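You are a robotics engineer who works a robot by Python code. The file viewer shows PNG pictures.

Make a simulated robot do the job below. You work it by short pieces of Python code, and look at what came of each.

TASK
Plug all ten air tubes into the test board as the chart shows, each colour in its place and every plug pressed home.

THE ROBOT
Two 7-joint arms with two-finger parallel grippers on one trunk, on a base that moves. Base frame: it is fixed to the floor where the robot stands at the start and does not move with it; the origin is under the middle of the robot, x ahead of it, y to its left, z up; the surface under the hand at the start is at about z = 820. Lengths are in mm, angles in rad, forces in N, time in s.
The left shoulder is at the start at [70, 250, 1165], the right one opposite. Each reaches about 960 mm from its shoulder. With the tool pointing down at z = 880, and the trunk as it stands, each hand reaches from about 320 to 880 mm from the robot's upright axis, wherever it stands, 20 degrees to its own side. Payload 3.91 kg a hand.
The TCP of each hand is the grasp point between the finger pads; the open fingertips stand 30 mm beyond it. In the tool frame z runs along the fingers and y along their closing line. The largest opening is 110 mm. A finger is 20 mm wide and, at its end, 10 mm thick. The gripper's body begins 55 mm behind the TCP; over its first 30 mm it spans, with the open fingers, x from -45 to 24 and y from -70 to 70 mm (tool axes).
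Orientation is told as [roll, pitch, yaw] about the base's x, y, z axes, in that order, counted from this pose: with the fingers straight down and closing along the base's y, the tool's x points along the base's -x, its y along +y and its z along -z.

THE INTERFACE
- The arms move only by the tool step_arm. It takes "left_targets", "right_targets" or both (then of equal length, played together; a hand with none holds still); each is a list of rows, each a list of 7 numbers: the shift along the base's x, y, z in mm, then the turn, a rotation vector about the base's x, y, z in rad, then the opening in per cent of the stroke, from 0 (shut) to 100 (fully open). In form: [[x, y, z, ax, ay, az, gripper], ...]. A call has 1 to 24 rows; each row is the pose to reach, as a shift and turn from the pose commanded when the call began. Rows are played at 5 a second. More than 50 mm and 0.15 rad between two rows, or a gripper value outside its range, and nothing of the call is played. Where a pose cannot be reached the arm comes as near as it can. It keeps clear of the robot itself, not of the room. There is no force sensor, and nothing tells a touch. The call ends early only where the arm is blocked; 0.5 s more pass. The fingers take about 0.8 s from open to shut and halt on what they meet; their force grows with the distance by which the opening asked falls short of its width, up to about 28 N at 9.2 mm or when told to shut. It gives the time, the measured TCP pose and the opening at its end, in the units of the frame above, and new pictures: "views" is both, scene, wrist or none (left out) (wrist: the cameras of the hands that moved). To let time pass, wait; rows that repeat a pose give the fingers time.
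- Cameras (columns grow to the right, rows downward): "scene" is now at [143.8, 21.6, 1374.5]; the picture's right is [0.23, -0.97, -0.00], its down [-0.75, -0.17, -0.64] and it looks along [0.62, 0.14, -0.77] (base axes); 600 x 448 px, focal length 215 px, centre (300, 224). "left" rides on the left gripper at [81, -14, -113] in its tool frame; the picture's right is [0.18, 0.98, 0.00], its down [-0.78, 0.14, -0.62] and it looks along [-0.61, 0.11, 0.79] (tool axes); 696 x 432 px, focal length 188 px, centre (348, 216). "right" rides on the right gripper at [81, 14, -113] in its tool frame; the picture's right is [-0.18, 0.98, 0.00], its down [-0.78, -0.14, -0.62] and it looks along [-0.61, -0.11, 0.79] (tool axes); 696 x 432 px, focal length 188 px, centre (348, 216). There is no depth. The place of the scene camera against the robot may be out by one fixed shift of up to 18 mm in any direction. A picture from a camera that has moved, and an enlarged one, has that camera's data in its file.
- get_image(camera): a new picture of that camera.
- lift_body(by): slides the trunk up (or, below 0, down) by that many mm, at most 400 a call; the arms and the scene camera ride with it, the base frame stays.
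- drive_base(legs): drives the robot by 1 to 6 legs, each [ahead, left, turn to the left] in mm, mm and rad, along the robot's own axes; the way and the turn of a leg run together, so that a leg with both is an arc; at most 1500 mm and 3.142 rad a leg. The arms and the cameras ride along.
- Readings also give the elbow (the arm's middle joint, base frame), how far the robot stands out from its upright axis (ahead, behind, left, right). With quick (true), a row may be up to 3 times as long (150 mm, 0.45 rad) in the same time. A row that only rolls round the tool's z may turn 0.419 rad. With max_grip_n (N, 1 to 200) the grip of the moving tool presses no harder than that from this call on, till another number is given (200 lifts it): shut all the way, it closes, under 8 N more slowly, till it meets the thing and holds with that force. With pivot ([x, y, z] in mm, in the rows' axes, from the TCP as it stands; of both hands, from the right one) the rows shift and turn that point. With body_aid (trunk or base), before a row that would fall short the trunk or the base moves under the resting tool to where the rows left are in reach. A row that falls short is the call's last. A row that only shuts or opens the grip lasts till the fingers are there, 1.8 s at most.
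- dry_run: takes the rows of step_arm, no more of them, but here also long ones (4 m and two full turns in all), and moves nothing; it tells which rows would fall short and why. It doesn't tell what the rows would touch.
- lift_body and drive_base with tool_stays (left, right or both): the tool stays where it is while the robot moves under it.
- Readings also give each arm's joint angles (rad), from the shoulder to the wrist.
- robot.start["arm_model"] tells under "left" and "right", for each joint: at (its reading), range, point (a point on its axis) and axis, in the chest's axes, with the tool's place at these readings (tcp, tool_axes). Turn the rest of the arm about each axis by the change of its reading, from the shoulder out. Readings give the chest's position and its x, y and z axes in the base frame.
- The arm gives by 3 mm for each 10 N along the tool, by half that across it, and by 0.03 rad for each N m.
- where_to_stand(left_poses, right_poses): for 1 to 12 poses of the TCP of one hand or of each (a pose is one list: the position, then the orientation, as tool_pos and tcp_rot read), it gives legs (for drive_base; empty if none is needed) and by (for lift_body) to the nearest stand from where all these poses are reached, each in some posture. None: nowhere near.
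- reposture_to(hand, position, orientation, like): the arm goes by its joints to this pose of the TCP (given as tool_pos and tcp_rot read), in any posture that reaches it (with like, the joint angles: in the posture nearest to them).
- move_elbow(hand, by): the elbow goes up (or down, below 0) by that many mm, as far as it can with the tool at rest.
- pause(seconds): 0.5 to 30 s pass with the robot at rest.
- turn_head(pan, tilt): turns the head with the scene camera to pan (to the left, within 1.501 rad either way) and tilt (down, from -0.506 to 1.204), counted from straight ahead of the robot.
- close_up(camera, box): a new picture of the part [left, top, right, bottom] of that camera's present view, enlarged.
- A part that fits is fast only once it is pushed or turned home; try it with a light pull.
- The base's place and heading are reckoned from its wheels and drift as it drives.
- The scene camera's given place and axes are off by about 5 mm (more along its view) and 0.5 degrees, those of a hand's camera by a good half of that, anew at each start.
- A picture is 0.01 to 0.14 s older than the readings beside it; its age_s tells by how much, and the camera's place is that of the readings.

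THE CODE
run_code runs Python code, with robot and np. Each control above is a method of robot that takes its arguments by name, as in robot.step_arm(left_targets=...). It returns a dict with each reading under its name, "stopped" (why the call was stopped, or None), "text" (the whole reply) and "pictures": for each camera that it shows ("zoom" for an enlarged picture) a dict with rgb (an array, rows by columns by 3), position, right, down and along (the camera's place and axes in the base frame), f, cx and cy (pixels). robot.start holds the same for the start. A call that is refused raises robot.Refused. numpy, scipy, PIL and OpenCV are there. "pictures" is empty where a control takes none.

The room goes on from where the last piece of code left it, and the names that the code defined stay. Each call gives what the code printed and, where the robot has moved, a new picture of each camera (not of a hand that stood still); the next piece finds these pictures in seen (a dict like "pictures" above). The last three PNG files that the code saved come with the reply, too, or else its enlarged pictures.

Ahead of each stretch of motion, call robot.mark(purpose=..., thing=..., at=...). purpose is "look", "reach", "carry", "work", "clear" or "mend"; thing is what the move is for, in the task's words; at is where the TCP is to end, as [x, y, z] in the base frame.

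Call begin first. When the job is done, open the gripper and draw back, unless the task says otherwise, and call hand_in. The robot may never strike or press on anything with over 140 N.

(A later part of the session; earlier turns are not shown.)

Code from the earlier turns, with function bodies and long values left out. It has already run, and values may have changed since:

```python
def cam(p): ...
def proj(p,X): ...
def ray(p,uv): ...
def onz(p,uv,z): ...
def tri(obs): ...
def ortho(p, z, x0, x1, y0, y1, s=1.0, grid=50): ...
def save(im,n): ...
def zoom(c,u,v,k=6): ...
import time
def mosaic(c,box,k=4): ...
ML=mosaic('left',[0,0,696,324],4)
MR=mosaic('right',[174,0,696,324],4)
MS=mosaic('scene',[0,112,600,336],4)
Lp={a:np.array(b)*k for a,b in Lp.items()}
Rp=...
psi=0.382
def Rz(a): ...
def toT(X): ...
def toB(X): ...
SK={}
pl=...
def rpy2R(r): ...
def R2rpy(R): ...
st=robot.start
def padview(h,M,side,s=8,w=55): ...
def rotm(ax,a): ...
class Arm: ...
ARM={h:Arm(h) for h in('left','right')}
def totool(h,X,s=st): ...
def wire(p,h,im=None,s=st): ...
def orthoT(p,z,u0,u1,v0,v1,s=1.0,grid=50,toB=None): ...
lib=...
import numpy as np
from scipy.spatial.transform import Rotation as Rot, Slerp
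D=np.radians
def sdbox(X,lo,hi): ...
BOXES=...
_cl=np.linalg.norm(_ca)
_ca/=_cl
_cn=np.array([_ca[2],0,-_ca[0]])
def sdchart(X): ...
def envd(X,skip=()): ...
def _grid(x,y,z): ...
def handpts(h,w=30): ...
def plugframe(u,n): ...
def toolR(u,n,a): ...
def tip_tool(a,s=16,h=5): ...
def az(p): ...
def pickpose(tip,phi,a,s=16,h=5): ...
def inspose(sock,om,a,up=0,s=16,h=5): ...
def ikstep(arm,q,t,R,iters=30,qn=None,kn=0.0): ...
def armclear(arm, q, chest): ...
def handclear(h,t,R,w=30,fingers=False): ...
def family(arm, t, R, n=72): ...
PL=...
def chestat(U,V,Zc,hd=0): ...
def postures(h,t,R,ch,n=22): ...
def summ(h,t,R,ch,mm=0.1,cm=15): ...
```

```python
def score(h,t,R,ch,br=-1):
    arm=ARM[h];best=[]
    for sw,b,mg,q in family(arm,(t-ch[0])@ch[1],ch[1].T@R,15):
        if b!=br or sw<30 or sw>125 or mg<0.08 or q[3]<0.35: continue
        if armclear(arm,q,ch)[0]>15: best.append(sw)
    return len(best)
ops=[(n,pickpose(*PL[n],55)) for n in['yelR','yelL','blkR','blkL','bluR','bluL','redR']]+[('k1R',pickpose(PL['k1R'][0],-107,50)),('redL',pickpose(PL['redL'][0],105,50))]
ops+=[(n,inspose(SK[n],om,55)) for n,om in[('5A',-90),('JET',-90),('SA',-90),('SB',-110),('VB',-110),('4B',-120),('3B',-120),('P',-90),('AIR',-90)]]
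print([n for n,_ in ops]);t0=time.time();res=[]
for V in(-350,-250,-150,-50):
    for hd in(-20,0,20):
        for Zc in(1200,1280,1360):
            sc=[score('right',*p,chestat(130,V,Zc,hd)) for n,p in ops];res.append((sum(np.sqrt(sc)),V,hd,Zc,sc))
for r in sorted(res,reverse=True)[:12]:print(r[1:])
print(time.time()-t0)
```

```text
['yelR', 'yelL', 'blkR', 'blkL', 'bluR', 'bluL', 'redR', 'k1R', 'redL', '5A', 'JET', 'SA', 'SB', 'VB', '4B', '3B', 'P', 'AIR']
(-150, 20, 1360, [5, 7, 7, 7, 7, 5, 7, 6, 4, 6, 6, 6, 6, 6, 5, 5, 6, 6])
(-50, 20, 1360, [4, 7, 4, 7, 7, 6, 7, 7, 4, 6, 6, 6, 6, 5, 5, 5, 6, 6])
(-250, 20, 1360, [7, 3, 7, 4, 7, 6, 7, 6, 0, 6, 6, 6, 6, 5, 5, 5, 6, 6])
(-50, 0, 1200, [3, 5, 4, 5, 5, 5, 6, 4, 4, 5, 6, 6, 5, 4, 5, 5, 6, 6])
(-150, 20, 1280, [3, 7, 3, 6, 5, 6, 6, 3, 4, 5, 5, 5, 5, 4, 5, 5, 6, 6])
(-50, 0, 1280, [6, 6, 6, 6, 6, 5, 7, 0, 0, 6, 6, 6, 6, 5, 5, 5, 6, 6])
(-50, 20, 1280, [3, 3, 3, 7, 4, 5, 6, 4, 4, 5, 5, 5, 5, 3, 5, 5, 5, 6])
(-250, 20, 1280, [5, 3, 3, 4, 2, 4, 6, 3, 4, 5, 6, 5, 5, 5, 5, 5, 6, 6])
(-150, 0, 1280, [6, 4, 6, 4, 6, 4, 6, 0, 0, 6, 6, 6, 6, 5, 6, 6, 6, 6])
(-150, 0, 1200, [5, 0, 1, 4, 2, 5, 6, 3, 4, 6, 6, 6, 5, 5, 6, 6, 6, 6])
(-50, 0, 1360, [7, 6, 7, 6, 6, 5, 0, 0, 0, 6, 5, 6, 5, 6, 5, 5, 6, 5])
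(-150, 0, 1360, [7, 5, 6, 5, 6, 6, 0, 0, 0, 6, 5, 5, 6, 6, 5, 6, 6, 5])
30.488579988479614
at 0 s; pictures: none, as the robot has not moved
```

```python
LOG=[]
def upd(r):
    global st
    st={**st,**{k:v for k,v in r.items() if k not in('pictures','text')}};LOG.append(dict(st))
    if r.get('stopped'): print('STOPPED',r['stopped'])
    return r
st={k:v for k,v in robot.start.items() if k not in('pictures','text','arm_model')};ST0=dict(st)
def legto(U,V,hd):
    x,y,th=st['robot x, y, heading'];g=toB([U,V,0]);dth=psi+D(hd)-th
    d=(np.array([g[0]-x,g[1]-y,0])@Rz(th))[:2]
    Vm=np.eye(2) if abs(dth)<1e-4 else np.array([[np.sin(dth),-(1-np.cos(dth))],[1-np.cos(dth),np.sin(dth)]])/dth
    a=np.linalg.solve(Vm,d);return [float(a[0]),float(a[1]),float(dth)]
robot.mark(purpose='reach',thing='yellow tube',at=[float(v) for v in toB(pickpose(*PL['yelR'],55)[0])])
upd(robot.lift_body(by=195))
leg=legto(125,-165,20);print(leg)
r=upd(robot.drive_base(legs=[leg]))
r=upd(robot.turn_head(pan=-0.55,tilt=1.0));print(r['text'])
```

```text
[133.5986120747254, -166.6243329160338, 0.7350658503988658]
time_s: 6.9
left_tool_pos: [380.9, 555.0, 1354.1]
left_tcp_rot: [-0.001, 0.001, 0.718]
left_gripper_width: 109.8
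left_joint angles: [1.646, 0.96, -1.182, 1.634, -1.494, 2.016, -2.44]
left_elbow: [44.7, 524.1, 1384.9]
right_tool_pos: [629.6, 119.3, 1328.3]
right_tcp_rot: [-0.003, 0.001, 0.718]
right_gripper_width: 110.1
right_joint angles: [1.667, 0.613, -1.236, 1.974, -1.339, 1.895, -1.73]
right_elbow: [795.9, -188.1, 1401.0]
trunk travel left (down, up): [-794.0, 146.0]
robot x, y, heading: [181.1, -110.3, 0.714]
stands out: [645.0, 290.0, 649.0, 541.0]
chest position: [186.3, -102.5, 1359.2]
chest axes: [[0.7531, 0.6579, -0.004], [-0.6579, 0.7531, -0.0007], [0.0025, 0.0032, 1.0]]
head pan, tilt: [-0.55, 0.998]
at 7 s; pictures: scene, right, left
```

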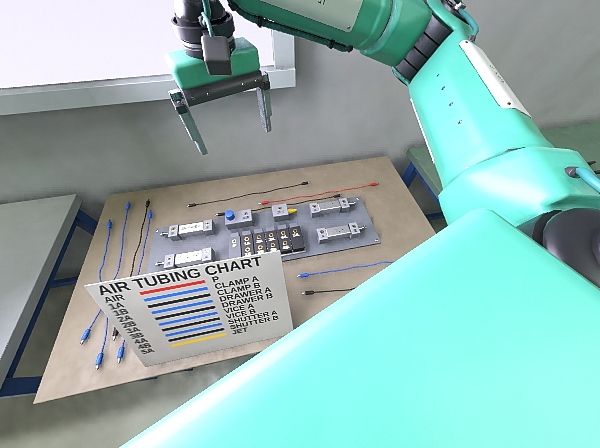

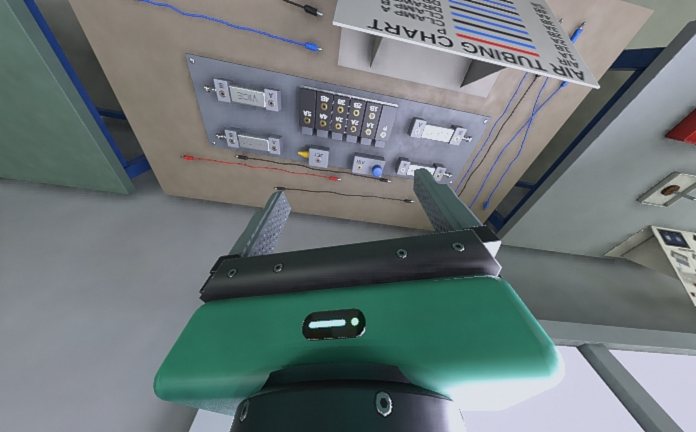

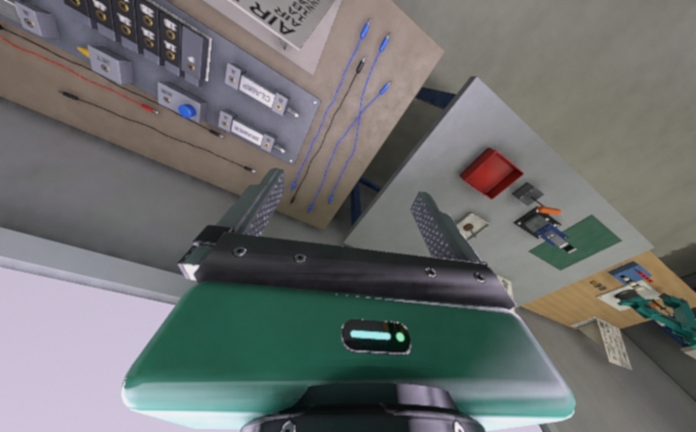

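```python
lib2=r'''
import cv2
from scipy.optimize import least_squares
def patch(p,C,e1,e2,half,s):
    g=(np.arange(int(2*half*s))+.5)/s-half
    X=C+g[None,:,None]*e1+g[:,None,None]*e2
    uv=proj(p,X).astype(np.float32)-.5
    H,W=p['rgb'].shape[:2];ok=(uv[...,0]>=0).all() and (uv[...,1]>=0).all() and (uv[...,0]<W-1).all() and (uv[...,1]<H-1).all()
    return cv2.remap(np.ascontiguousarray(p['rgb']),uv[...,0],uv[...,1],cv2.INTER_CUBIC),ok,g
def findring(p,C,search=10,s=6):
    # C: guess (base frame). gives the refined point on the same level, its pixel, a quality
    e1,e2=np.array([1.,0,0]),np.array([0,1.,0]);C=np.array(C,float)
    for it in range(3):
        half=11+(search if it==0 else 1)
        im,ok,g=patch(p,C,e1,e2,half,s)
        f=cv2.GaussianBlur(im.astype(np.float32),(0,0),1.2)
        gx=cv2.Sobel(f,-1,1,0);gy=cv2.Sobel(f,-1,0,1)
        Jxx=(gx*gx).sum(-1);Jyy=(gy*gy).sum(-1);Jxy=(gx*gy).sum(-1);m=np.sqrt(Jxx+Jyy)+1e-3
        if it==0:
            k=np.arange(-int(9.5*s),int(9.5*s)+1)/s;kx,ky=np.meshgrid(k,k);r=np.hypot(kx,ky)+1e-6
            w=((r>2.3)&(r<9.3))/r;c2=((kx*kx-ky*ky)/r/r*w).astype(np.float32);s2=(2*kx*ky/r/r*w).astype(np.float32)
            cap=np.minimum(m,np.percentile(m,90))/m/m
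            sc=cv2.filter2D((Jxx-Jyy)*cap,-1,c2)+cv2.filter2D(2*Jxy*cap,-1,s2)
            gx_,gy_=np.meshgrid(g,g);sc[np.hypot(gx_,gy_)>search]=-1e9
            j,i=np.unravel_index(sc.argmax(),sc.shape);C=C+g[i]*e1+g[j]*e2
        else:
            X,Y=np.meshgrid(g,g);c=np.zeros(2)
            for _ in range(4):
                dx,dy=X-c[0],Y-c[1];r=np.hypot(dx,dy)+1e-6
                rad=(Jxx*dx*dx+2*Jxy*dx*dy+Jyy*dy*dy)/r/r/m/m
                w=((r>2.0)&(r<9.6))*np.clip((rad-.75)*4,0,1)/m/r
                a,b,d=(w*Jxx).sum(),(w*Jxy).sum(),(w*Jyy).sum()
                c=np.linalg.solve([[a+1e-6,b],[b,d+1e-6]],[(w*(Jxx*X+Jxy*Y)).sum(),(w*(Jxy*X+Jyy*Y)).sum()])
            mk=(r>2)&(r<9.6);q=float((rad*m*mk).sum()/(m*mk).sum());C=C+c[0]*e1+c[1]*e2
    return C,proj(p,C),(q if ok else 0),im
'''
open('lib2.py','w').write(lib2);exec(lib2)
S1=dict(st)
MR1=mosaic('right',[174,60,500,200],6);ML1=mosaic('left',[0,0,340,140],6);MS1=mosaic('scene',[160,190,400,280],6)
def ringsheet(p,names,search=10,toB_=None):
    out={};ims=[]
    for n in names:
        C=toB(SK[n]);uv=proj(p,C);H,W=p['rgb'].shape[:2]
        if not(0<uv[0]<W and 0<uv[1]<H) or (C-p['position'])@p['along']<10: ims.append(np.zeros((72,72,3),np.uint8));continue
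        X,uv,q,im=findring(p,C,search);im=cv2.resize(im,(72,72),interpolation=cv2.INTER_AREA);cv2.putText(im,f'{n} {q:.2f}',(0,9),0,.33,(0,255,0));ims.append(im)
        out[n]=(uv,q,toT(X)-SK[n])
    return out,np.hstack(ims)
names=list(SK);OBS=[];sh=[]
for c,p,s_,stand in(('left',ML,ST0,0),('right',MR,ST0,0),('scene',MS,ST0,0),('left',ML1,S1,1),('right',MR1,S1,1),('scene',MS1,S1,1)):
    o,im=ringsheet(p,names,16);sh.append(im);OBS.append((c,p,s_,stand,o))
    print(c,np.median([v[2] for v in o.values() if v[1]>.8],axis=0))
save(np.vstack(sh),'rings.png')
for h,M in(('left',ML1),('right',MR1)):
    R=rpy2R(st[h+'_tcp_rot']);t=np.array(st[h+'_tool_pos']);c,Rc,*_=cam(M)
    print(h,'cam in tool',(c-t)@R); print(np.array2string(Rc@R,precision=4))
```

```text
left [ 0.3 -0.3  0. ]
right [-1.   1.9  0. ]
scene [ 0.1 -6.3  0. ]
left [  0.  -12.7   0. ]
right [-2.3 -6.1  0. ]
scene [-8.6 -8.5  0. ]
left cam in tool [  80.1  -14.5 -113. ]
[[ 0.1781  0.984  -0.0001]
 [-0.7759  0.1403 -0.615 ]
 [-0.6051  0.1097  0.7885]]
right cam in tool [  81.2   15.2 -114.3]
[[-0.1782  0.984  -0.0017]
 [-0.7766 -0.1416 -0.6139]
 [-0.6043 -0.108   0.7894]]
at 7 s; pictures: rings.png
```

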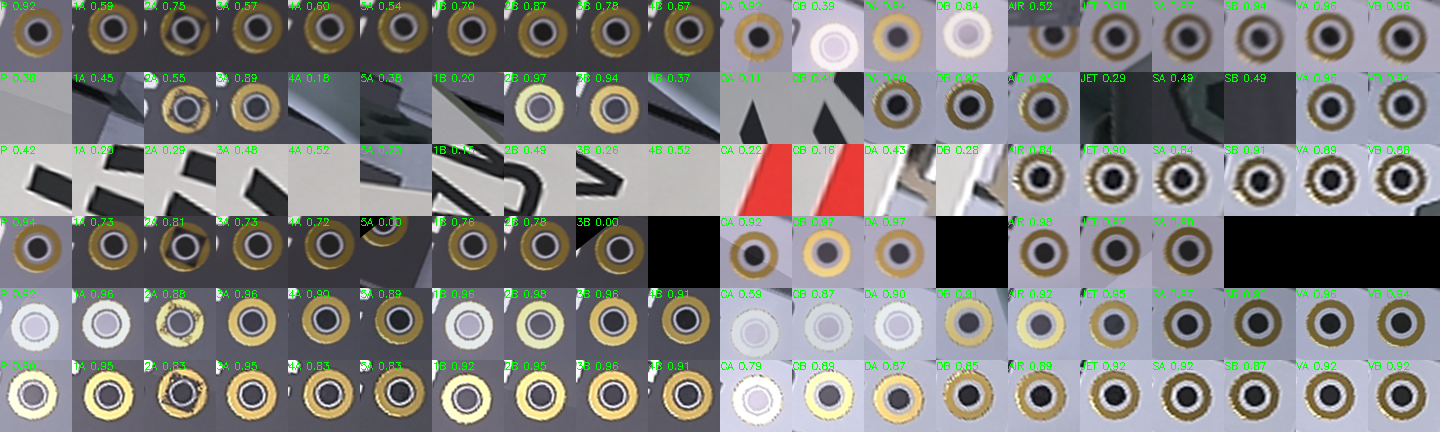

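```python
lib3=r'''
from scipy.ndimage import map_coordinates
_fr0=globals().get('_fr0',findring)
def findring(p,C,search=10,s=6,rmax=8.6):
    e1,e2=np.array([1.,0,0]),np.array([0,1.,0]);C=np.array(C,float)
    im,ok,g=patch(p,C,e1,e2,11+search,s);f=cv2.GaussianBlur(im.astype(np.float32),(0,0),1.2)
    gx=cv2.Sobel(f,-1,1,0);gy=cv2.Sobel(f,-1,0,1)
    Jxx=(gx*gx).sum(-1);Jyy=(gy*gy).sum(-1);Jxy=(gx*gy).sum(-1);m=np.sqrt(Jxx+Jyy)+1e-3
    k=np.arange(-int(9.5*s),int(9.5*s)+1)/s;kx,ky=np.meshgrid(k,k);r=np.hypot(kx,ky)+1e-6
    w=((r>2.3)&(r<8.8))/r;c2=((kx*kx-ky*ky)/r/r*w).astype(np.float32);s2=(2*kx*ky/r/r*w).astype(np.float32)
    cap=np.minimum(m,np.percentile(m,90))/m/m
    sc=cv2.filter2D((Jxx-Jyy)*cap,-1,c2)+cv2.filter2D(2*Jxy*cap,-1,s2)
    gx_,gy_=np.meshgrid(g,g);sc[np.hypot(gx_,gy_)>search]=-1e9
    j,i=np.unravel_index(sc.argmax(),sc.shape);C=C+g[i]*e1+g[j]*e2
    im,ok,g=patch(p,C,e1,e2,12,s);f=cv2.GaussianBlur(im.astype(np.float32),(0,0),1.0)
    rr=np.arange(2,rmax,.2)[:,None];th=np.linspace(0,2*np.pi,49)[None,:-1]
    def samp(c):
        co=[(c[1]+rr*np.sin(th)+12)*s-.5,(c[0]+rr*np.cos(th)+12)*s-.5]
        return np.stack([map_coordinates(f[...,ch],co,order=1,mode='nearest') for ch in range(3)],-1)
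    def res(c):
        v=samp(c);return (v-np.median(v,1,keepdims=True)).ravel()
    c=least_squares(res,[1e-3,1e-3],loss='soft_l1',f_scale=10,diff_step=None,x_scale=1,jac=lambda c:np.stack([(res(c+d)-res(c-d))/.1 for d in np.eye(2)*.05],1),max_nfev=15).x
    v=samp(c);q=1-((v-v.mean(1,keepdims=True))**2).sum()/(((v-v.mean((0,1)))**2).sum()+1e-6)
    C=C+c[0]*e1+c[1]*e2;im,ok,g=patch(p,C,e1,e2,12,s)
    return C,proj(p,C),(float(q) if ok else 0),im
'''
open('lib3.py','w').write(lib3);exec(lib3)
OBS=[];sh=[]
for c,p,s_,stand in(('left',ML,ST0,0),('right',MR,ST0,0),('scene',MS,ST0,0),('left',ML1,S1,1),('right',MR1,S1,1),('scene',MS1,S1,1)):
    o,im=ringsheet(p,names,16);sh.append(im);OBS.append((c,{k:v for k,v in p.items() if k!='rgb'},s_,stand,{n:v[0] for n,v in o.items() if v[1]>.7}))
save(np.vstack(sh),'rings.png')
# pad outlines, enlarged, for the hand cameras' place on the tool
F={}
for h,us in(('left',[(262,205),(432,215)]),('right',[(275,212),(428,195)])):
    F[h]=[zoom(h,*u) for u in us]
    save(np.hstack([p['rgb'] for p in F[h]]),f'f_{h}.png')
```

```text
at 7 s; pictures: rings.png, f_left.png, f_right.png
```

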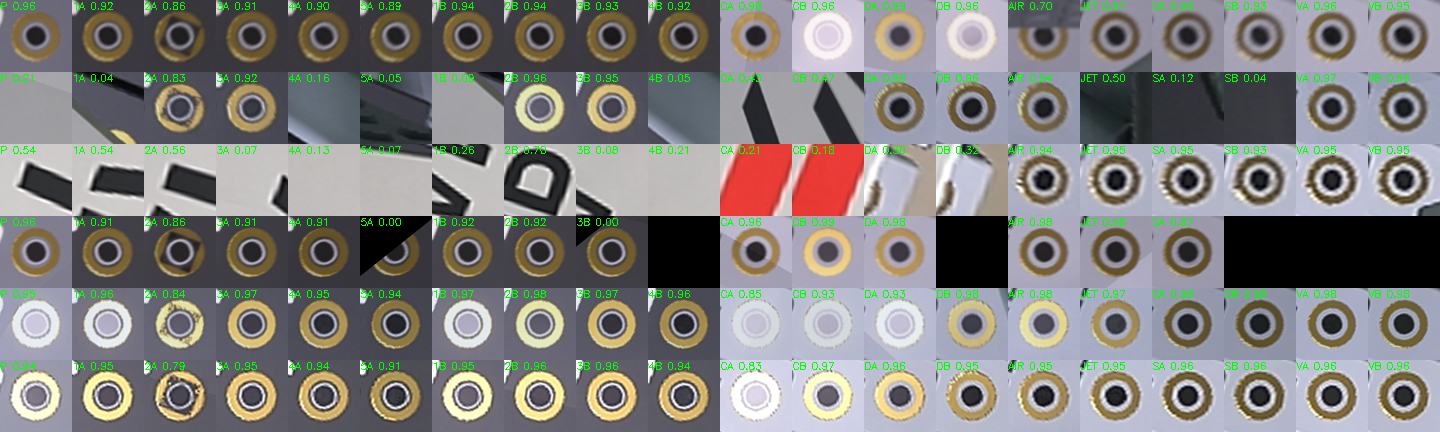

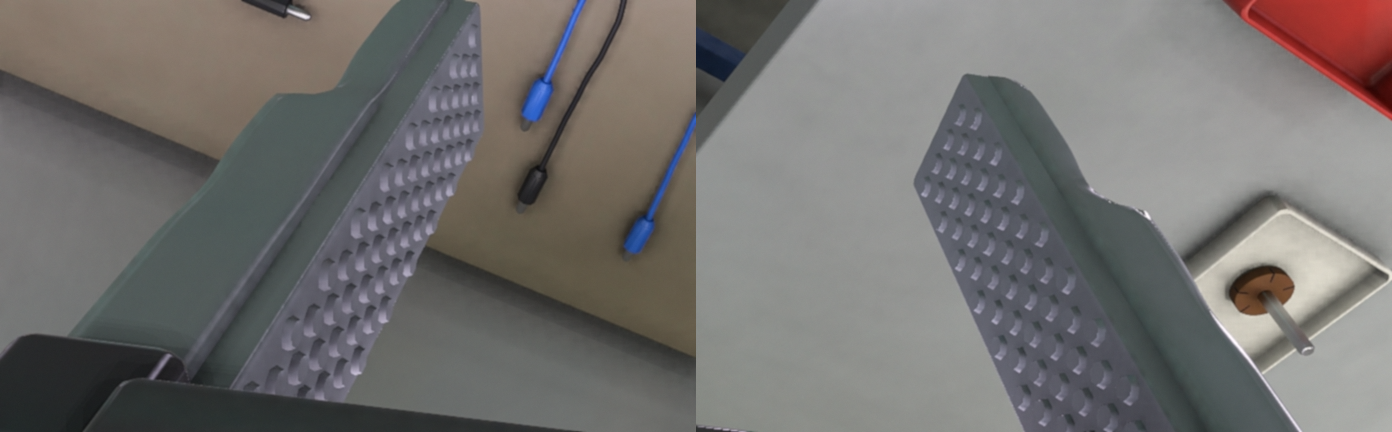

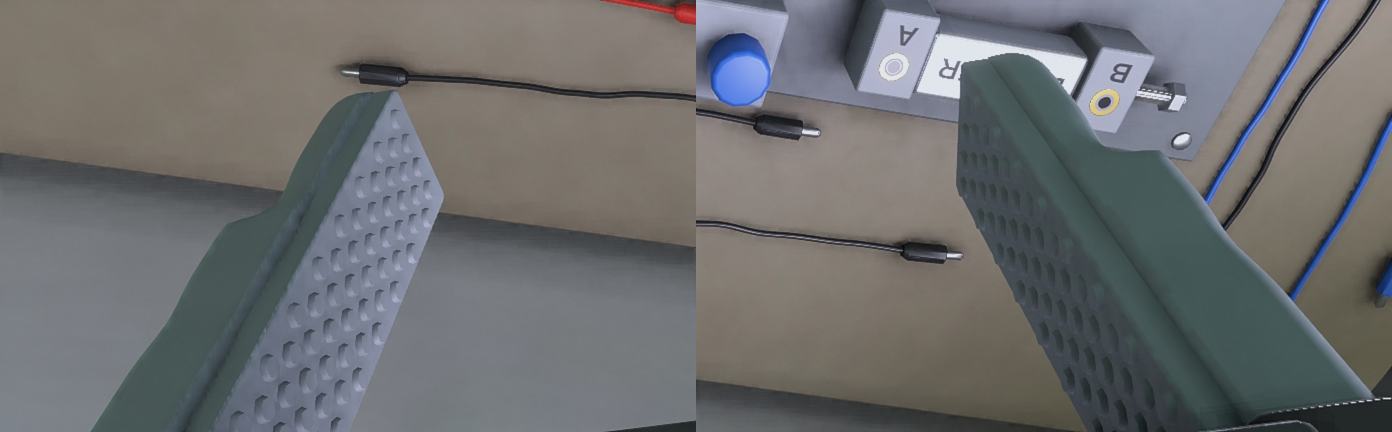

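```python
lib4=r'''
def orthon(M):
    u,_,v=np.linalg.svd(M);return u@v
MOUNT={}
for h,sg in(('left',-1),('right',1)):
    MOUNT[h]=(np.array([81,14.4*sg,-113.]),orthon(np.array([[-0.178*sg,0.984,0],[-0.776,-0.1405*sg,-0.615],[-0.605,-0.1095*sg,0.7885]])))
def tcp_from_pic(h,p):
    c,Rc,*_=cam(p);m,Rm=MOUNT[h];R=orthon(Rc).T@Rm;return c-R@m,R
def applycal(p,d):
    c,Rc,*_=cam(p);Rc=orthon(Rc);q=dict(p);q['position']=c+d[:3]@Rc;R2=Rot.from_rotvec(d[3:6]).as_matrix().T@Rc
    q['right'],q['down'],q['along']=R2;return q
def toolpic(h,p,d=None):
    q=dict(p);q['position']=MOUNT[h][0];q['right'],q['down'],q['along']=MOUNT[h][1];return applycal(q,CAL[h] if d is None else d)
def standB(X,s): return (np.asarray(X)+[s[0],s[1],0])@Rz(psi+s[2]).T
def standT(X,s): return np.asarray(X)@Rz(psi+s[2])-[s[0],s[1],0]
def bundle(pn=(0.3,0.0008),verbose=True):
    names=list(SK);ns=max(o[3] for o in OBS)+1;no=len(OBS)
    def unpack(x):
        i=0;cal={}
        for c in('left','right','scene'): cal[c]=x[i:i+6]*[1,1,1,1e-3,1e-3,1e-3];i+=6
        sh=x[i:i+3];i+=3;S=x[i:i+3*ns].reshape(ns,3)*[1,1,1e-3];i+=3*ns;K=x[i:i+60].reshape(20,3);i+=60
        pad=x[i:i+2];i+=2;N=x[i:i+6*no].reshape(no,6)*[1,1,1,1e-3,1e-3,1e-3];return cal,sh,S,K,pad,N
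    def res(x,det=False):
        cal,sh,S,K,pad,N=unpack(x);out=[];dd=[]
        for j,(c,p,s_,stand,o) in enumerate(OBS):
            q=applycal(p,cal[c]+N[j])
            if c=='scene': q['position']=q['position']+Rz(s_['robot x, y, heading'][2])@sh
            if not o: dd.append(np.zeros((1,2)));continue
            X=standB(K[[names.index(n) for n in o]],S[stand]);dep=(X-q['position'])@q['along']
            e=(proj(q,X)-np.array(list(o.values())))*(dep/q['f'])[:,None];dd.append(e);out.append((e/(0.08+dep[:,None]*1.5e-4)).ravel())
        fe=[]
        for h,p,side,w,fc,bc,fl,bl in FOBS:
            q=toolpic(h,p,cal[h]);y=side*(w/2+pad[0])
            for uv,xx in((fc,10),(bc,-10)):
                if uv is not None: fe+=list((proj(q,[xx,y,30+pad[1]])-uv)/2)
            for uv,xx in((fl,10),(bl,-10)):
                if uv is not None:
                    a,b=proj(q,np.array([[xx,y,30],[xx,y,-20]]));d=(b-a)/np.linalg.norm(b-a);v=uv-a;fe.append((d[0]*v[1]-d[1]*v[0])/2.5)
        out.append(np.array(fe))
        for c in cal: out.append(cal[c]/(np.array([5,5,7,.009,.009,.009])*(1 if c=='scene' else .55)))
        out+=[sh/10,S[0]/[.01,.01,1e-5],(S[1:]/[20,20,.03]).ravel(),pad/[.6,.6],(N/([pn[0]]*3+[pn[1]]*3)).ravel(),(K[:10,2]-K[:10,2].mean())/.05,(K[10:,2]-K[:10,2].mean())/1.0]
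        if det:return dd,np.array(fe)
        return np.concatenate(out)
    x0=np.r_[np.zeros(21),(np.array((STAND+[STAND[-1]]*ns)[:ns])*[1,1,1e3]).ravel(),np.array([SK[n] for n in names]).ravel(),0,0,np.zeros(6*no)]
    x0[:18]=np.concatenate([CAL[c]*[1,1,1,1e3,1e3,1e3] for c in('left','right','scene')])
    r=least_squares(res,x0,loss='soft_l1',f_scale=2,max_nfev=25);cal,sh,S,K,pad,N=unpack(r.x);dd,fe=res(r.x,True)
    CAL.update(cal);CAL['shift']=sh;CAL['pad']=pad;STAND[:]=list(S)
    for n,k_ in zip(names,K):SK[n]=k_
    if verbose:
        f2=lambda v:np.array2string(np.array(v),precision=2)
        for c in cal:print(c,f2(cal[c]*[1,1,1,1e3,1e3,1e3]))
        print('shift',sh,'pad',f2(pad),'stands',f2(S*[1,1,1e3]),'cost',round(r.cost,1),'z',f2(K[:,2]))
        print('rms mm',f2([np.sqrt((d**2).mean()) for d in dd]));print('fing',fe*2)
    return N
def toB(X): return standB(X,STAND[-1])
def toT(X): return standT(X,STAND[-1])
def RTB(): return Rz(psi+STAND[-1][2])
def calp(c,p):
    q=applycal(p,CAL[c])
    if c=='scene': q['position']=q['position']+Rz(st['robot x, y, heading'][2])@CAL['shift']
    return q
'''
open('lib4.py','w').write(lib4)
CAL={c:np.zeros(6) for c in('left','right','scene')};STAND=[np.zeros(3)];exec(lib4)
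nr=lambda p:{k:v for k,v in p.items() if k!='rgb'}
A_=np.array
FOBS=[('left',nr(F['left'][0]),-1,110,A_([479,2.]),A_([484,132.]),A_([231,387.]),A_([346,402.])),('left',nr(F['left'][1]),1,110,A_([269,73.]),A_([217,183.]),A_([474,431.]),A_([329,431.])),
('right',nr(F['right'][0]),-1,110,A_([396,90.]),A_([444,197.]),A_([213,431.]),A_([352,431.])),('right',nr(F['right'][1]),1,110,A_([264,62.]),A_([260,188.]),None,A_([386,431.]))]
OBS[2][4].pop('2B',None);OBS[0][4].pop('AIR',None)
N=bundle();print(np.array2string(N*[1,1,1,1e3,1e3,1e3],precision=2))
for n in SK:print(n,SK[n],end=' ')
```

```text
left [-3.39 -1.33  3.4   2.46 -0.47  3.88]
right [ 0.55 -1.39 -1.14 -3.32 -1.9  -0.15]
scene [-4.55 -6.11 14.31  1.81  2.49  2.71]
shift [ 0.6  2.7 -6.5] pad [ 1.1  -0.14] stands [[ -0.     0.     0.  ]
 [  0.81  -0.2  -13.3 ]] cost 43.8 z [865.18 865.18 865.17 865.17 865.17 865.17 865.18 865.17 865.17 865.18 867.08 866.94 866.97 866.82 870.08 869.99 866.92 866.9  867.05 867.02]
rms mm [0.02 0.04 0.03 0.02 0.02 0.04]
fing [ 0.7 -0.2  0.1  0.7  1.1 -1.3 -1.2 -1.6 -1.9  1.   3.8 -2.5 -0.5 -0.9  1.2  1.3 -0.2 -1.1  0.3  0.1 -0.4  1.2  1.5]
[[-0.05  0.   -0.18  0.2  -0.56  0.53]
 [ 0.03  0.26 -0.15 -0.71  0.37 -0.22]
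 [-0.05  0.06  0.08 -0.45 -0.33  0.07]
 [ 0.16  0.1   0.09 -0.18  0.99 -0.26]
 [-0.14 -0.35  0.27  0.78 -0.57  0.14]
 [ 0.04 -0.08 -0.07  0.46  0.35 -0.04]]
P [677.4  -4.2 865.2] 1A [677.3 -48.3 865.2] 2A [677.2 -92.3 865.2] 3A [ 677.1 -136.4  865.2] 4A [ 677.  -180.5  865.2] 5A [ 676.9 -224.7  865.2] 1B [635.2 -48.2 865.2] 2B [635.1 -92.2 865.2] 3B [ 635.  -136.3  865.2] 4B [ 634.9 -180.4  865.2] CA [651.6  90.1 867.1] CB [652.  212.3 866.9] DA [771.9  89.7 867. ] DB [772.3 212.  866.8] AIR [785.6 -52.6 870.1] JET [ 785.3 -184.9  870. ] SA [ 770.9 -319.2  866.9] SB [ 770.6 -441.6  866.9] VA [ 650.6 -318.9  867. ] VB [ 650.3 -441.2  867. ]
at 7 s; pictures: none, as the robot has not moved
```

```python
def chestT():
    return toT(np.array(st['chest position'])),RTB().T@orthon(np.array(st['chest axes']).T)
def poseT(h):
    return toT(np.array(st[h+'_tool_pos'])),RTB().T@rpy2R(st[h+'_tcp_rot'])
def qnow(h): return np.array(st[h+'_joint angles'])
f2=lambda v:np.array2string(np.array(v),precision=2)
def showfam(h,t,R,br=-1):
    for p in postures(h,t,R,chestT(),22):
        if p[1]==br and 10<p[0]<140: print(round(p[0]),'mg %.2f clr %.0f %s'%p[2:5],f2(p[5]),p[6].round(0))
def jpath(h,q0,q1,n=12,w=30):
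    ch=chestT();a=ARM[h]
    for s in np.linspace(0,1,n):
        q=q0+(q1-q0)*s;t,R,_,_=a.fk(q);t=ch[1]@t+ch[0];R=ch[1]@R;c=armclear(a,q,ch)
        print(t.round(0),f2(R[:,2]),round(c[0]),c[1],c[2].round(0),handclear(h,t,R,w,True))
c0=lambda c,p:applycal(p,CAL[c])
q=c0('scene',MS);q['position']=q['position']+CAL['shift']
for n in('yelR','yelL','blkR','bluR'):
    print(n,[standT(onz(q,uv,828),STAND[0]) for uv in pl[n]])
for n in('tipBlueR','tipBlackR','tipK2','tipK1','chartRB'):
    X,res=tri([(c0('left',ML),Lp[n]),(c0('right',MR),np.array(Rp[n],float))]);print(n,standT(X,STAND[0]),res)
print(chestT()[0],poseT('right')[0],poseT('left')[0])
t,R=pickpose((360,-750),-91,55);showfam('right',t+[0,0,130],R);showfam('right',t,R)
```

```text
yelR [array([ 365.9, -742.7,  828. ]), array([ 367.1, -698.8,  828. ])]
yelL [array([ 368.3, -201. ,  828. ]), array([ 366.9, -245.4,  828. ])]
blkR [array([ 400.3, -742.4,  828. ]), array([ 404.6, -698.2,  828. ])]
bluR [array([ 497.9, -739.8,  828. ]), array([ 499.4, -697. ,  828. ])]
tipBlueR [ 520.3 -199.8  825.4] [array([ 0.1, -1.5]), array([-0.2,  1.2])]
tipBlackR [ 461.3 -203.9  825.1] [array([-0. , -0.4]), array([-0.1,  0.3])]
tipK2 [907.9 195.9 825.1] [array([ 0., -0.]), array([-0. ,  0.1])]
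tipK1 [837.2  76.3 826. ] [array([ 0. , -0.1]), array([-0. ,  0.1])]
chartRB [ 542.6 -158.3  821.4] [array([ 0.1, -1. ]), array([-0.2,  0.8])]
[ 136.  -162.6 1359.2] [ 629.5 -115.4 1328.3] [ 554.5  380.6 1354.1]
100 mg 0.08 clr 208 table [-1.08  0.22  0.57  2.36 -0.34 -1.59 -1.36] [   2. -580. 1161.]
110 mg 0.16 clr 208 table [-0.99  0.09  0.64  2.36 -0.4  -1.53 -1.51] [  -4. -530. 1127.]
120 mg 0.16 clr 207 table [-0.89 -0.03  0.71  2.36 -0.44 -1.46 -1.67] [  -0. -478. 1096.]
130 mg 0.16 clr 202 table [-0.78 -0.15  0.8   2.36 -0.47 -1.39 -1.82] [  13. -427. 1068.]
20 mg 0.39 clr 78 table [-0.75  1.29 -0.66  2.01  0.2  -1.62 -0.02] [ 347. -759. 1260.]
30 mg 0.19 clr 78 table [-0.96  1.17 -0.36  2.01  0.11 -1.64 -0.18] [ 293. -761. 1250.]
40 mg 0.11 clr 78 table [-1.04  1.03 -0.18  2.01  0.01 -1.65 -0.33] [ 240. -755. 1237.]
50 mg 0.08 clr 78 table [-1.07  0.89 -0.06  2.01 -0.09 -1.64 -0.48] [ 190. -740. 1221.]
60 mg 0.08 clr 78 table [-1.07  0.75  0.04  2.01 -0.18 -1.62 -0.63] [ 144. -717. 1202.]
70 mg 0.10 clr 78 table [-1.05  0.61  0.14  2.01 -0.27 -1.59 -0.78] [ 104. -686. 1180.]
80 mg 0.13 clr 78 table [-1.02  0.47  0.22  2.01 -0.36 -1.54 -0.93] [  71. -649. 1158.]
90 mg 0.17 clr 78 table [-0.98  0.33  0.31  2.01 -0.44 -1.48 -1.07] [  45. -606. 1135.]
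100 mg 0.22 clr 78 table [-0.93  0.2   0.4   2.01 -0.5  -1.41 -1.21] [  28. -560. 1112.]
110 mg 0.28 clr 78 table [-0.87  0.07  0.49  2.01 -0.56 -1.34 -1.34] [  20. -510. 1089.]
120 mg 0.35 clr 77 table [-0.8  -0.05  0.59  2.01 -0.61 -1.25 -1.47] [  22. -460. 1068.]
130 mg 0.23 clr 77 table [-0.71 -0.17  0.7   2.01 -0.65 -1.16 -1.6 ] [  33. -410. 1049.]
at 7 s; pictures: none, as the robot has not moved
```

```python
lib=lib.replace("np.linspace(-40,170,n)","np.linspace(-180,180,n,endpoint=False)");open('lib.py','w').write(lib);exec(lib)
def showfam(h,t,R,br=-1,n=24):
    for p in postures(h,t,R,chestT(),n):
        if p[1]==br and p[3]>0: print(round(p[0]),'mg %.2f clr %.0f %s'%p[2:5],f2(p[5]),p[6].round(0))
t,R=pickpose((364,-745),-91,55);print('up');showfam('right',t+[0,0,100],R);print('pick');showfam('right',t,R)
print('ins');showfam('right',*inspose(SK['5A'],-90,55))
print('yelL');showfam('right',*pickpose((365,-203),88,55))
print(ARM['right'].fk(qnow('right'))[2][1]@chestT()[1].T+chestT()[0])
```

```text
up
-105 mg 0.09 clr 68 chart [ 1.01 -0.05  2.47  2.29  0.3  -0.76  2.03] [ 592. -256. 1135.]
90 mg 0.04 clr 178 table [-1.12  0.37  0.44  2.29 -0.32 -1.63 -1.15] [  30. -629. 1181.]
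105 mg 0.15 clr 178 table [-1.01  0.16  0.53  2.29 -0.42 -1.54 -1.38] [   6. -557. 1135.]
120 mg 0.23 clr 178 table [-0.88 -0.03  0.65  2.29 -0.49 -1.44 -1.6 ] [   4. -479. 1092.]
135 mg 0.20 clr 175 table [-0.72 -0.2   0.8   2.29 -0.54 -1.31 -1.82] [  25. -401. 1055.]
150 mg 0.06 clr 168 table [-0.54 -0.34  0.97  2.29 -0.56 -1.19 -2.04] [  67. -327. 1026.]
pick
-105 mg 0.00 clr 52 chart [ 0.91 -0.05  2.56  2.02  0.55 -0.61  1.85] [ 567. -263. 1101.]
0 mg 0.38 clr 78 table [ 0.6   1.35 -2.19  2.02  0.4  -1.53  0.29] [ 462. -722. 1267.]
15 mg 0.40 clr 78 table [-0.42  1.36 -1.03  2.02  0.27 -1.61  0.07] [ 385. -751. 1262.]
30 mg 0.25 clr 78 table [-0.91  1.19 -0.42  2.02  0.13 -1.65 -0.15] [ 305. -760. 1249.]
45 mg 0.12 clr 78 table [-1.03  0.98 -0.15  2.02 -0.02 -1.66 -0.38] [ 226. -750. 1228.]
60 mg 0.10 clr 78 table [-1.05  0.77  0.02  2.02 -0.17 -1.64 -0.61] [ 154. -720. 1201.]
75 mg 0.12 clr 78 table [-1.03  0.56  0.16  2.02 -0.3  -1.59 -0.84] [  95. -673. 1169.]
90 mg 0.17 clr 78 table [-0.98  0.35  0.29  2.02 -0.43 -1.51 -1.05] [  51. -612. 1135.]
105 mg 0.25 clr 78 table [-0.9   0.15  0.42  2.02 -0.53 -1.4  -1.25] [  27. -542. 1101.]
120 mg 0.35 clr 78 table [-0.8  -0.04  0.57  2.02 -0.62 -1.28 -1.45] [  23. -466. 1069.]
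135 mg 0.19 clr 77 table [-0.67 -0.21  0.74  2.02 -0.67 -1.14 -1.65] [  40. -391. 1042.]
150 mg 0.05 clr 77 table [-0.51 -0.35  0.93  2.02 -0.7  -0.99 -1.85] [  78. -320. 1021.]
ins
-180 mg 0.22 clr 71 table [ 0.04  0.01  0.29  1.84  0.63 -1.79 -1.34] [ 319. -374.  961.]
-165 mg 0.11 clr 79 table [ 0.11 -0.18  0.47  1.84  0.43 -1.9  -1.54] [ 321. -297.  969.]
-150 mg 0.04 clr 23 chart [ 0.22 -0.35  0.66  1.84  0.2  -1.97 -1.76] [ 335. -225.  992.]
60 mg 0.32 clr 135 vice [ 1.41  1.02 -2.25  1.84  1.68 -0.26 -0.65] [ 602. -613. 1312.]
75 mg 0.67 clr 134 vice [ 1.03  1.1  -1.75  1.84  1.51 -0.48 -0.64] [ 561. -645. 1255.]
90 mg 0.67 clr 134 vice [ 0.6   1.08 -1.19  1.84  1.4  -0.69 -0.68] [ 515. -658. 1195.]
105 mg 0.67 clr 134 vice [ 0.28  0.97 -0.75  1.84  1.3  -0.9  -0.75] [ 468. -650. 1134.]
120 mg 0.67 clr 134 vice [ 0.1   0.8  -0.44  1.84  1.19 -1.11 -0.83] [ 423. -623. 1078.]
135 mg 0.67 clr 125 vice [ 0.02  0.61 -0.22  1.84  1.08 -1.3  -0.92] [ 384. -579. 1029.]
150 mg 0.52 clr 102 table [-0.01  0.41 -0.04  1.84  0.95 -1.48 -1.04] [ 352. -519.  992.]
165 mg 0.36 clr 79 table [-0.    0.21  0.13  1.84  0.8  -1.65 -1.18] [ 330. -450.  969.]
yelL
30 mg 0.28 clr 78 table [ 0.73  1.02 -2.28  2.12 -1.27 -0.54 -1.36] [ 528. -642. 1187.]
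45 mg 0.39 clr 78 table [ 0.32  1.12 -1.77  2.12 -1.22 -0.31 -1.55] [ 457. -687. 1176.]
60 mg 0.39 clr 78 table [-0.18  1.1  -1.18  2.12 -0.68 -0.11 -2.2 ] [ 376. -712. 1163.]
75 mg 0.39 clr 78 table [-0.53  0.97 -0.74  2.12  1.04 -0.18  2.24] [ 293. -716. 1148.]
90 mg 0.39 clr 78 table [-0.72  0.79 -0.44  2.12  1.25 -0.4   1.89] [ 212. -697. 1131.]
105 mg 0.34 clr 78 table [-0.82  0.58 -0.24  2.12  1.27 -0.62  1.75] [ 138. -657. 1114.]
120 mg 0.30 clr 78 table [-0.86  0.36 -0.08  2.12  1.24 -0.85  1.64] [  78. -600. 1099.]
135 mg 0.29 clr 78 table [-0.86  0.14  0.06  2.12  1.18 -1.07  1.54] [  34. -528. 1086.]
150 mg 0.32 clr 78 table [-0.83 -0.08  0.2   2.12  1.11 -1.28  1.43] [  10. -447. 1076.]
165 mg 0.11 clr 78 table [-0.77 -0.29  0.36  2.12  1.01 -1.49  1.31] [   8. -362. 1069.]
[ 283.4 -375.9 1359.5]
at 7 s; pictures: none, as the robot has not moved
```

```python
def solveq(h,t,R,seed):
    ch=chestT();q,e=ikstep(ARM[h],seed,(t-ch[0])@ch[1],ch[1].T@R,60);return q,e
t,R=pickpose((364,-745),-91,55)
for seed in([-0.85,0.05,0.55,2.2,-0.55,-1.4,-1.5],):
    q1,e=solveq('right',t+[0,0,90],R,seed);print(f2(q1),e);jpath('right',qnow('right'),q1,12,110)
q1,e=solveq('right',t+[0,0,50],R,[0.6,1.35,-2.19,2.02,0.4,-1.53,0.29]);print(f2(q1),e);jpath('right',qnow('right'),q1,12,110)
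```

```text
[-0.91  0.02  0.61  2.26 -0.48 -1.45 -1.53] 1.852833161060289e-05
[ 626. -116. 1331.] [ 0. -0. -1.] 305 chart [ 672. -463. 1399.] (217.7, 'fing:chart')
[ 569.  -47. 1310.] [-0.31  0.34 -0.89] 276 chart [ 676. -443. 1321.] (169.6, 'fing:chart')
[ 527.   -1. 1330.] [-0.56  0.61 -0.56] 242 chart [ 662. -430. 1241.] (166.4, 'fing:chart')
[ 524.   17. 1372.] [-0.61  0.78 -0.1 ] 192 chart [ 629. -423. 1163.] (209.5, 'body:chart')
[ 568.    4. 1406.] [-0.42  0.84  0.34] 147 chart [ 579. -423. 1093.] (211.5, 'body:chart')
[ 646.  -42. 1402.] [-0.01  0.78  0.63] 116 chart [ 512. -429. 1035.] (203.8, 'body:chart')
[ 728. -121. 1346.] [0.46 0.59 0.66] 103 chart [ 432. -439.  993.] (192.1, 'body:chart')
[ 778. -229. 1241.] [0.85 0.3  0.44] 81 table [ 344. -453.  971.] (187.2, 'body:chart')
[ 765. -355. 1114.] [ 1.   -0.05  0.07] 93 table [ 252. -468.  971.] (165.4, 'body:vice')
[ 682. -487. 1000.] [ 0.86 -0.4  -0.31] 132 table [ 161. -482.  993.] (83.5, 'body:vice')
[ 538. -607.  934.] [ 0.48 -0.68 -0.55] 156 table [  76. -493. 1037.] (68.1, 'fing:table')
[ 365. -698.  936.] [-0.01 -0.82 -0.57] 167 table [   4. -500. 1101.] (91.0, 'fing:table')
[ 0.65  1.48 -2.19  2.16  0.36 -1.59  0.23] 3.5841556606292264e-05
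[ 626. -116. 1331.] [ 0. -0. -1.] 305 chart [ 672. -463. 1399.] (217.7, 'fing:chart')
[ 598.  -97. 1273.] [-0.29  0.18 -0.94] 304 chart [ 667. -492. 1366.] (161.6, 'fing:chart')
[ 576.  -79. 1233.] [-0.51  0.39 -0.77] 268 chart [ 656. -521. 1336.] (101.8, 'fing:chart')
[ 571.  -66. 1203.] [-0.57  0.61 -0.55] 219 chart [ 640. -551. 1311.] (77.7, 'fing:chart')
[ 587.  -64. 1167.] [-0.45  0.81 -0.37] 178 chart [ 620. -581. 1290.] (65.5, 'fing:chart')
[ 617.  -81. 1115.] [-0.2   0.93 -0.3 ] 144 chart [ 597. -610. 1275.] (49.2, 'fing:chart')
[ 646. -128. 1043.] [ 0.1   0.92 -0.38] 134 chart [ 572. -637. 1266.] (73.3, 'body:chart')
[ 655. -211.  959.] [ 0.35  0.74 -0.58] 149 vice [ 545. -663. 1262.] (24.0, 'fing:valve')
[ 628. -324.  882.] [ 0.46  0.4  -0.79] 130 vice [ 517. -687. 1265.] (-2.3, 'fing:board')
[ 562. -457.  835.] [ 0.4  -0.04 -0.92] 131 table [ 490. -708. 1275.] (-18.8, 'fing:table')
[ 467. -589.  838.] [ 0.21 -0.48 -0.85] 122 table [ 465. -726. 1289.] (-19.1, 'fing:table')
[ 365. -698.  896.] [-0.01 -0.82 -0.57] 127 table [ 441. -741. 1310.] (51.0, 'fing:table')
at 7 s; pictures: none, as the robot has not moved
```

```python
CMD={}
def repost(h,t,R,seed):
    q,e=solveq(h,t,R,seed);assert e<1e-3,e
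    r=upd(robot.reposture_to(hand=h,position=[float(v) for v in toB(t)],orientation=[float(v) for v in R2rpy(RTB()@R)],like=[float(v) for v in q]))
    CMD[h]=(np.array(t,float),R.copy());print('like',f2(q),'got',f2(qnow(h)),'t',st['time_s']);return r
def mark(pu,th,t): robot.mark(purpose=pu,thing=th,at=[float(round(v,1)) for v in toB(t)])
t,R=pickpose((364,-745),-91,55)
mark('reach','yellow tube',t)
r=repost('right',t+[0,0,110],R,[-0.85,0.05,0.55,2.2,-0.55,-1.4,-1.5]);print(r['text'])
print(poseT('right')[0],t+[0,0,110])
```

```text
like [-0.92  0.03  0.63  2.31 -0.46 -1.48 -1.56] got [-0.92  0.04  0.62  2.31 -0.46 -1.49 -1.54] t 14.2
time_s: 14.2
left_tool_pos: [381.0, 554.6, 1354.3]
left_tcp_rot: [-0.001, 0.001, 0.718]
left_gripper_width: 109.8
left_joint angles: [1.642, 0.955, -1.183, 1.625, -1.497, 2.012, -2.445]
left_elbow: [47.1, 526.0, 1385.3]
right_tool_pos: [593.9, -520.1, 955.1]
right_tcp_rot: [-0.004, 0.961, 1.915]
right_gripper_width: 110.1
right_joint angles: [-0.923, 0.035, 0.625, 2.307, -0.459, -1.491, -1.545]
right_elbow: [184.0, -473.4, 1107.1]
trunk travel left (down, up): [-794.0, 146.0]
robot x, y, heading: [181.1, -110.3, 0.714]
stands out: [644.0, 317.0, 648.0, 632.0]
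chest position: [182.9, -105.7, 1360.6]
chest axes: [[0.7531, 0.6579, -0.0015], [-0.6579, 0.7531, -0.0005], [0.0008, 0.0014, 1.0]]
head pan, tilt: [-0.55, 0.998]
[ 365.7 -699.   955.1] [ 364.8 -698.2  956.4]
at 14 s; pictures: scene, right
```

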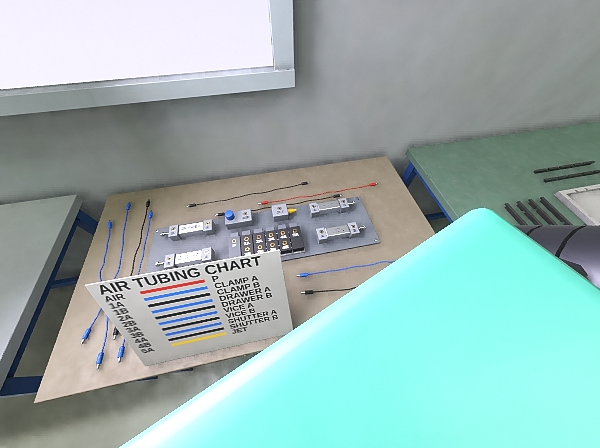

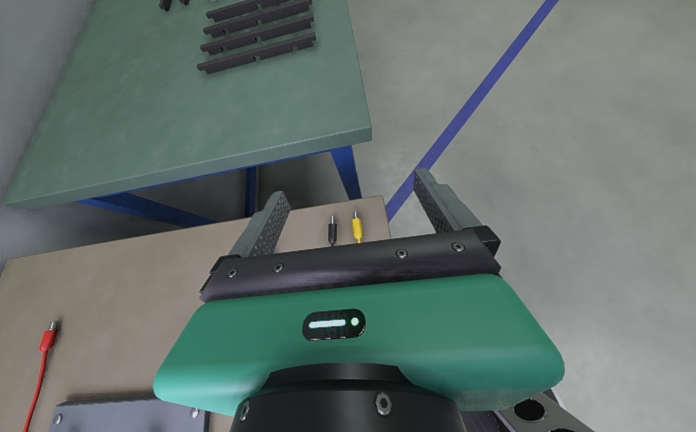

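```python
def zoomat(c,X,k=6):
    p=robot.get_image(camera=c)['pictures'][c];uv=proj(calp(c,p),toB(X));return zoom(c,uv[0],uv[1],k)
za=zoomat('right',[378,-730,826]);sta=dict(st)
t_,R_=tcp_from_pic('right',za);print(toT(t_),poseT('right')[0],Rot.from_matrix(RTB().T@R_@CMD['right'][1].T).as_rotvec()*1000)
save(cv2.resize(za['rgb'][80:350,200:520],None,fx=4,fy=4,interpolation=cv2.INTER_CUBIC),'a.png')
```

```text
[ 366.  -698.7  956.3] [ 365.7 -699.   955.1] [-2.8 -2.1 -2.8]
at 14 s; pictures: a.png
```

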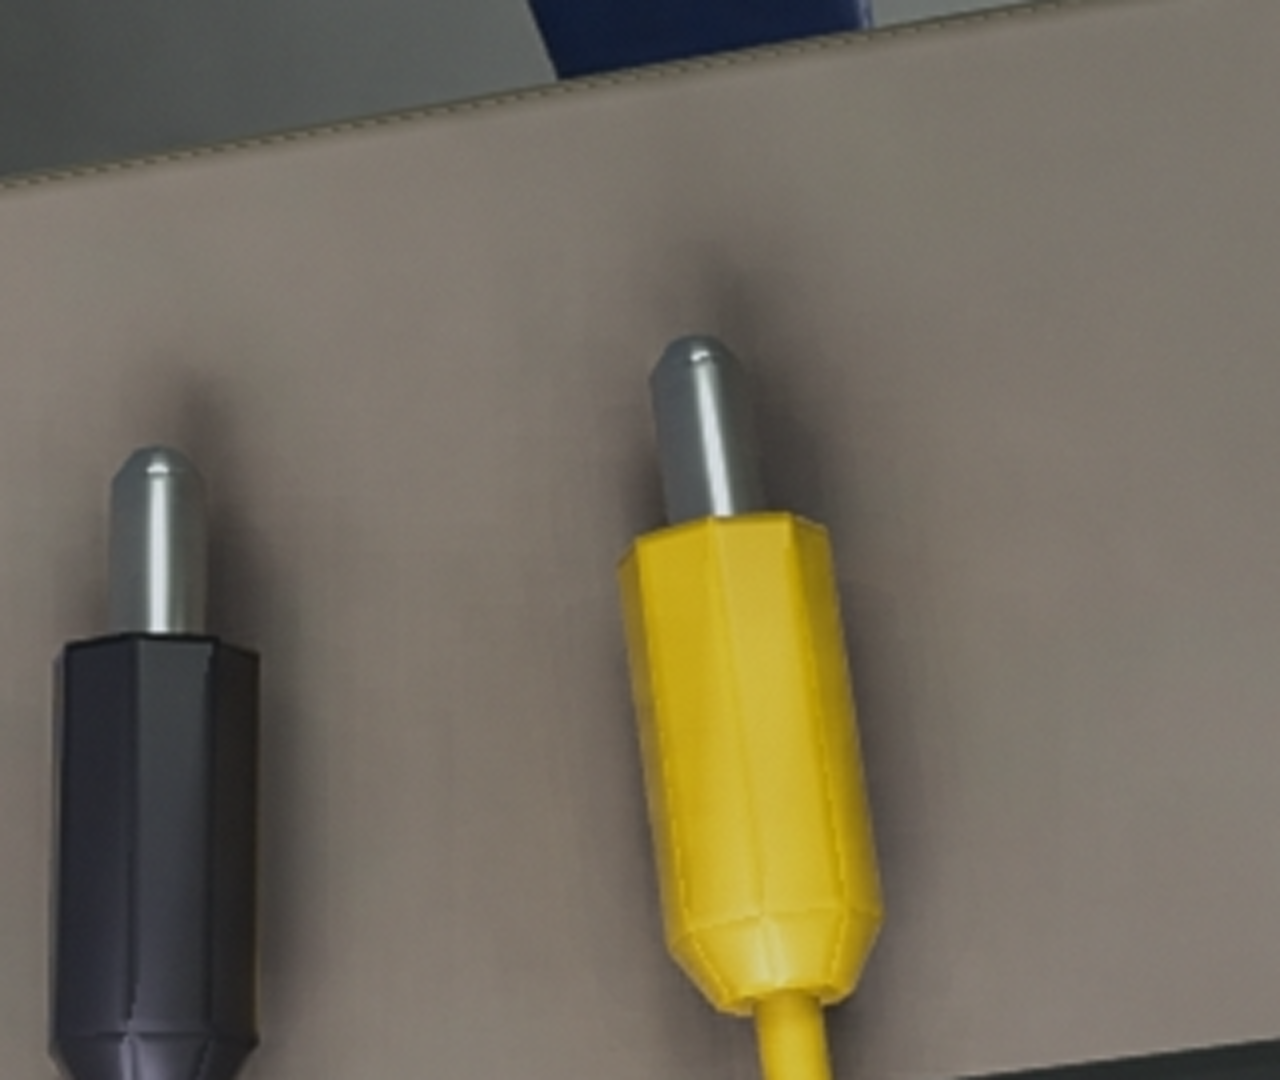

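```python
lib5=r'''
GR={'left':110.,'right':110.}
def interp(a,b,n,ease=False):
    sl=Slerp([0,1],Rot.from_matrix([a[1],b[1]]));ss=np.arange(1,n+1)/n
    if ease: ss=1-(1-ss)**1.6
    return [(a[0]+(b[0]-a[0])*s,sl(s).as_matrix()) for s in ss]
def ang(A,B): return np.linalg.norm(Rot.from_matrix(A@B.T).as_rotvec())
def seg(a,b,dl=40,da=0.13,ease=False):
    n=max(1,int(np.ceil(max(np.linalg.norm(b[0]-a[0])/dl,ang(a[1],b[1])/da)*(1.6 if ease else 1))));return interp(a,b,n,ease)
def torows(h,poses,ws):
    t0,R0_=CMD[h];M=RTB();rows=[]
    for (t,R),w in zip(poses,ws):
        rows.append([float(v) for v in M@(t-t0)]+[float(v) for v in M@Rot.from_matrix(R@R0_.T).as_rotvec()]+[float(np.clip(w/1.1,0,100))])
    return rows
def play(h,poses,w=None,views='none',**kw):
    ws=[GR[h]]*len(poses) if w is None else ([w]*len(poses) if np.isscalar(w) else list(w))
    nch=int(np.ceil(len(poses)/24));sz=int(np.ceil(len(poses)/nch))
    for i in range(0,len(poses),sz):
        P=poses[i:i+sz];W=ws[i:i+sz]
        r=upd(robot.step_arm(**{h+'_targets':torows(h,P,W)},views=views,**kw));CMD[h]=(P[-1][0].copy(),P[-1][1].copy());GR[h]=W[-1]
        t,R=poseT(h);e=t-CMD[h][0];ea=ang(R,CMD[h][1])
        extra=[l for l in r['text'].split('\n') if l.split(':')[0] not in ST0]
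        print(f"t={st['time_s']} {h} at",t,'err',e,round(ea,3),'w',st[h+'_gripper_width'],'q',f2(qnow(h)),'elb',toT(np.array(st[h+'_elbow'])).round(0),extra or '')
        if r.get('stopped') or np.linalg.norm(e)>12 or ea>0.08: raise RuntimeError('short: '+str(r.get('stopped')))
    return r
def dry(h,poses):
    k=int(np.ceil(len(poses)/24));P=poses[::-1][::k][::-1]
    return robot.dry_run(**{h+'_targets':torows(h,P,[GR[h]]*len(P))})['text']
def realpose(h):
    p=robot.get_image(camera=h)['pictures'][h];t,R=tcp_from_pic(h,p);return toT(t),RTB().T@R
'''
open('lib5.py','w').write(lib5);exec(lib5)
def a2z(u,v): return np.array([200+u/4,80+v/4])
pa=calp('right',za)
for n,uv in dict(tip=(694,334),shL=(618,568),shR=(830,530),reL=(672,952),reR=(884,915),endL=(720,1010),endR=(850,995),pinL=(663,500),pinR=(760,490),ktip=(157,445)).items(): print(n,toT(onz(pa,a2z(*uv),826)))
tipY=toT(onz(pa,a2z(694,336),826));rear=toT(onz(pa,a2z(778,933),826));phi=np.degrees(np.arctan2(*(tipY-rear)[[1,0]]));print(tipY,phi)
t,R=pickpose(tipY,phi,55)
P=seg(CMD['right'],(t+[0,0,25],R),35);print(dry('right',P))
play('right',P,np.linspace(110,28,len(P)+1)[1:])
zb=zoomat('right',tipY-az(phi)*18);print(realpose('right')[0])
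```

```text
tip [ 370.1 -742.3  826. ]
shL [ 376.6 -728.2  826. ]
shR [ 363.6 -728.5  826. ]
reL [ 376.5 -704.4  826. ]
reR [ 363.7 -704.7  826. ]
endL [ 374.1 -700.5  826. ]
endR [ 366.4 -700.3  826. ]
pinL [ 373.4 -732.   826. ]
pinR [ 367.4 -731.7  826. ]
ktip [ 404.2 -740.8  826. ]
[ 370.1 -742.1  826. ] -90.00291035080598
every row is in reach
t=15.4 right at [ 370.1 -696.   870.3] err [ 0.  -0.7 -1.1] 0.006 w 28.1 q [-0.85  0.02  0.53  2.08 -0.57 -1.35 -1.43] elb [  19. -495. 1087.] ["right joints allow a turn about the tool's z of: [0.698, -2.967]"]
[ 370.5 -695.2  869.4]
at 15 s; pictures: scene, right, 080_zoom.png
```

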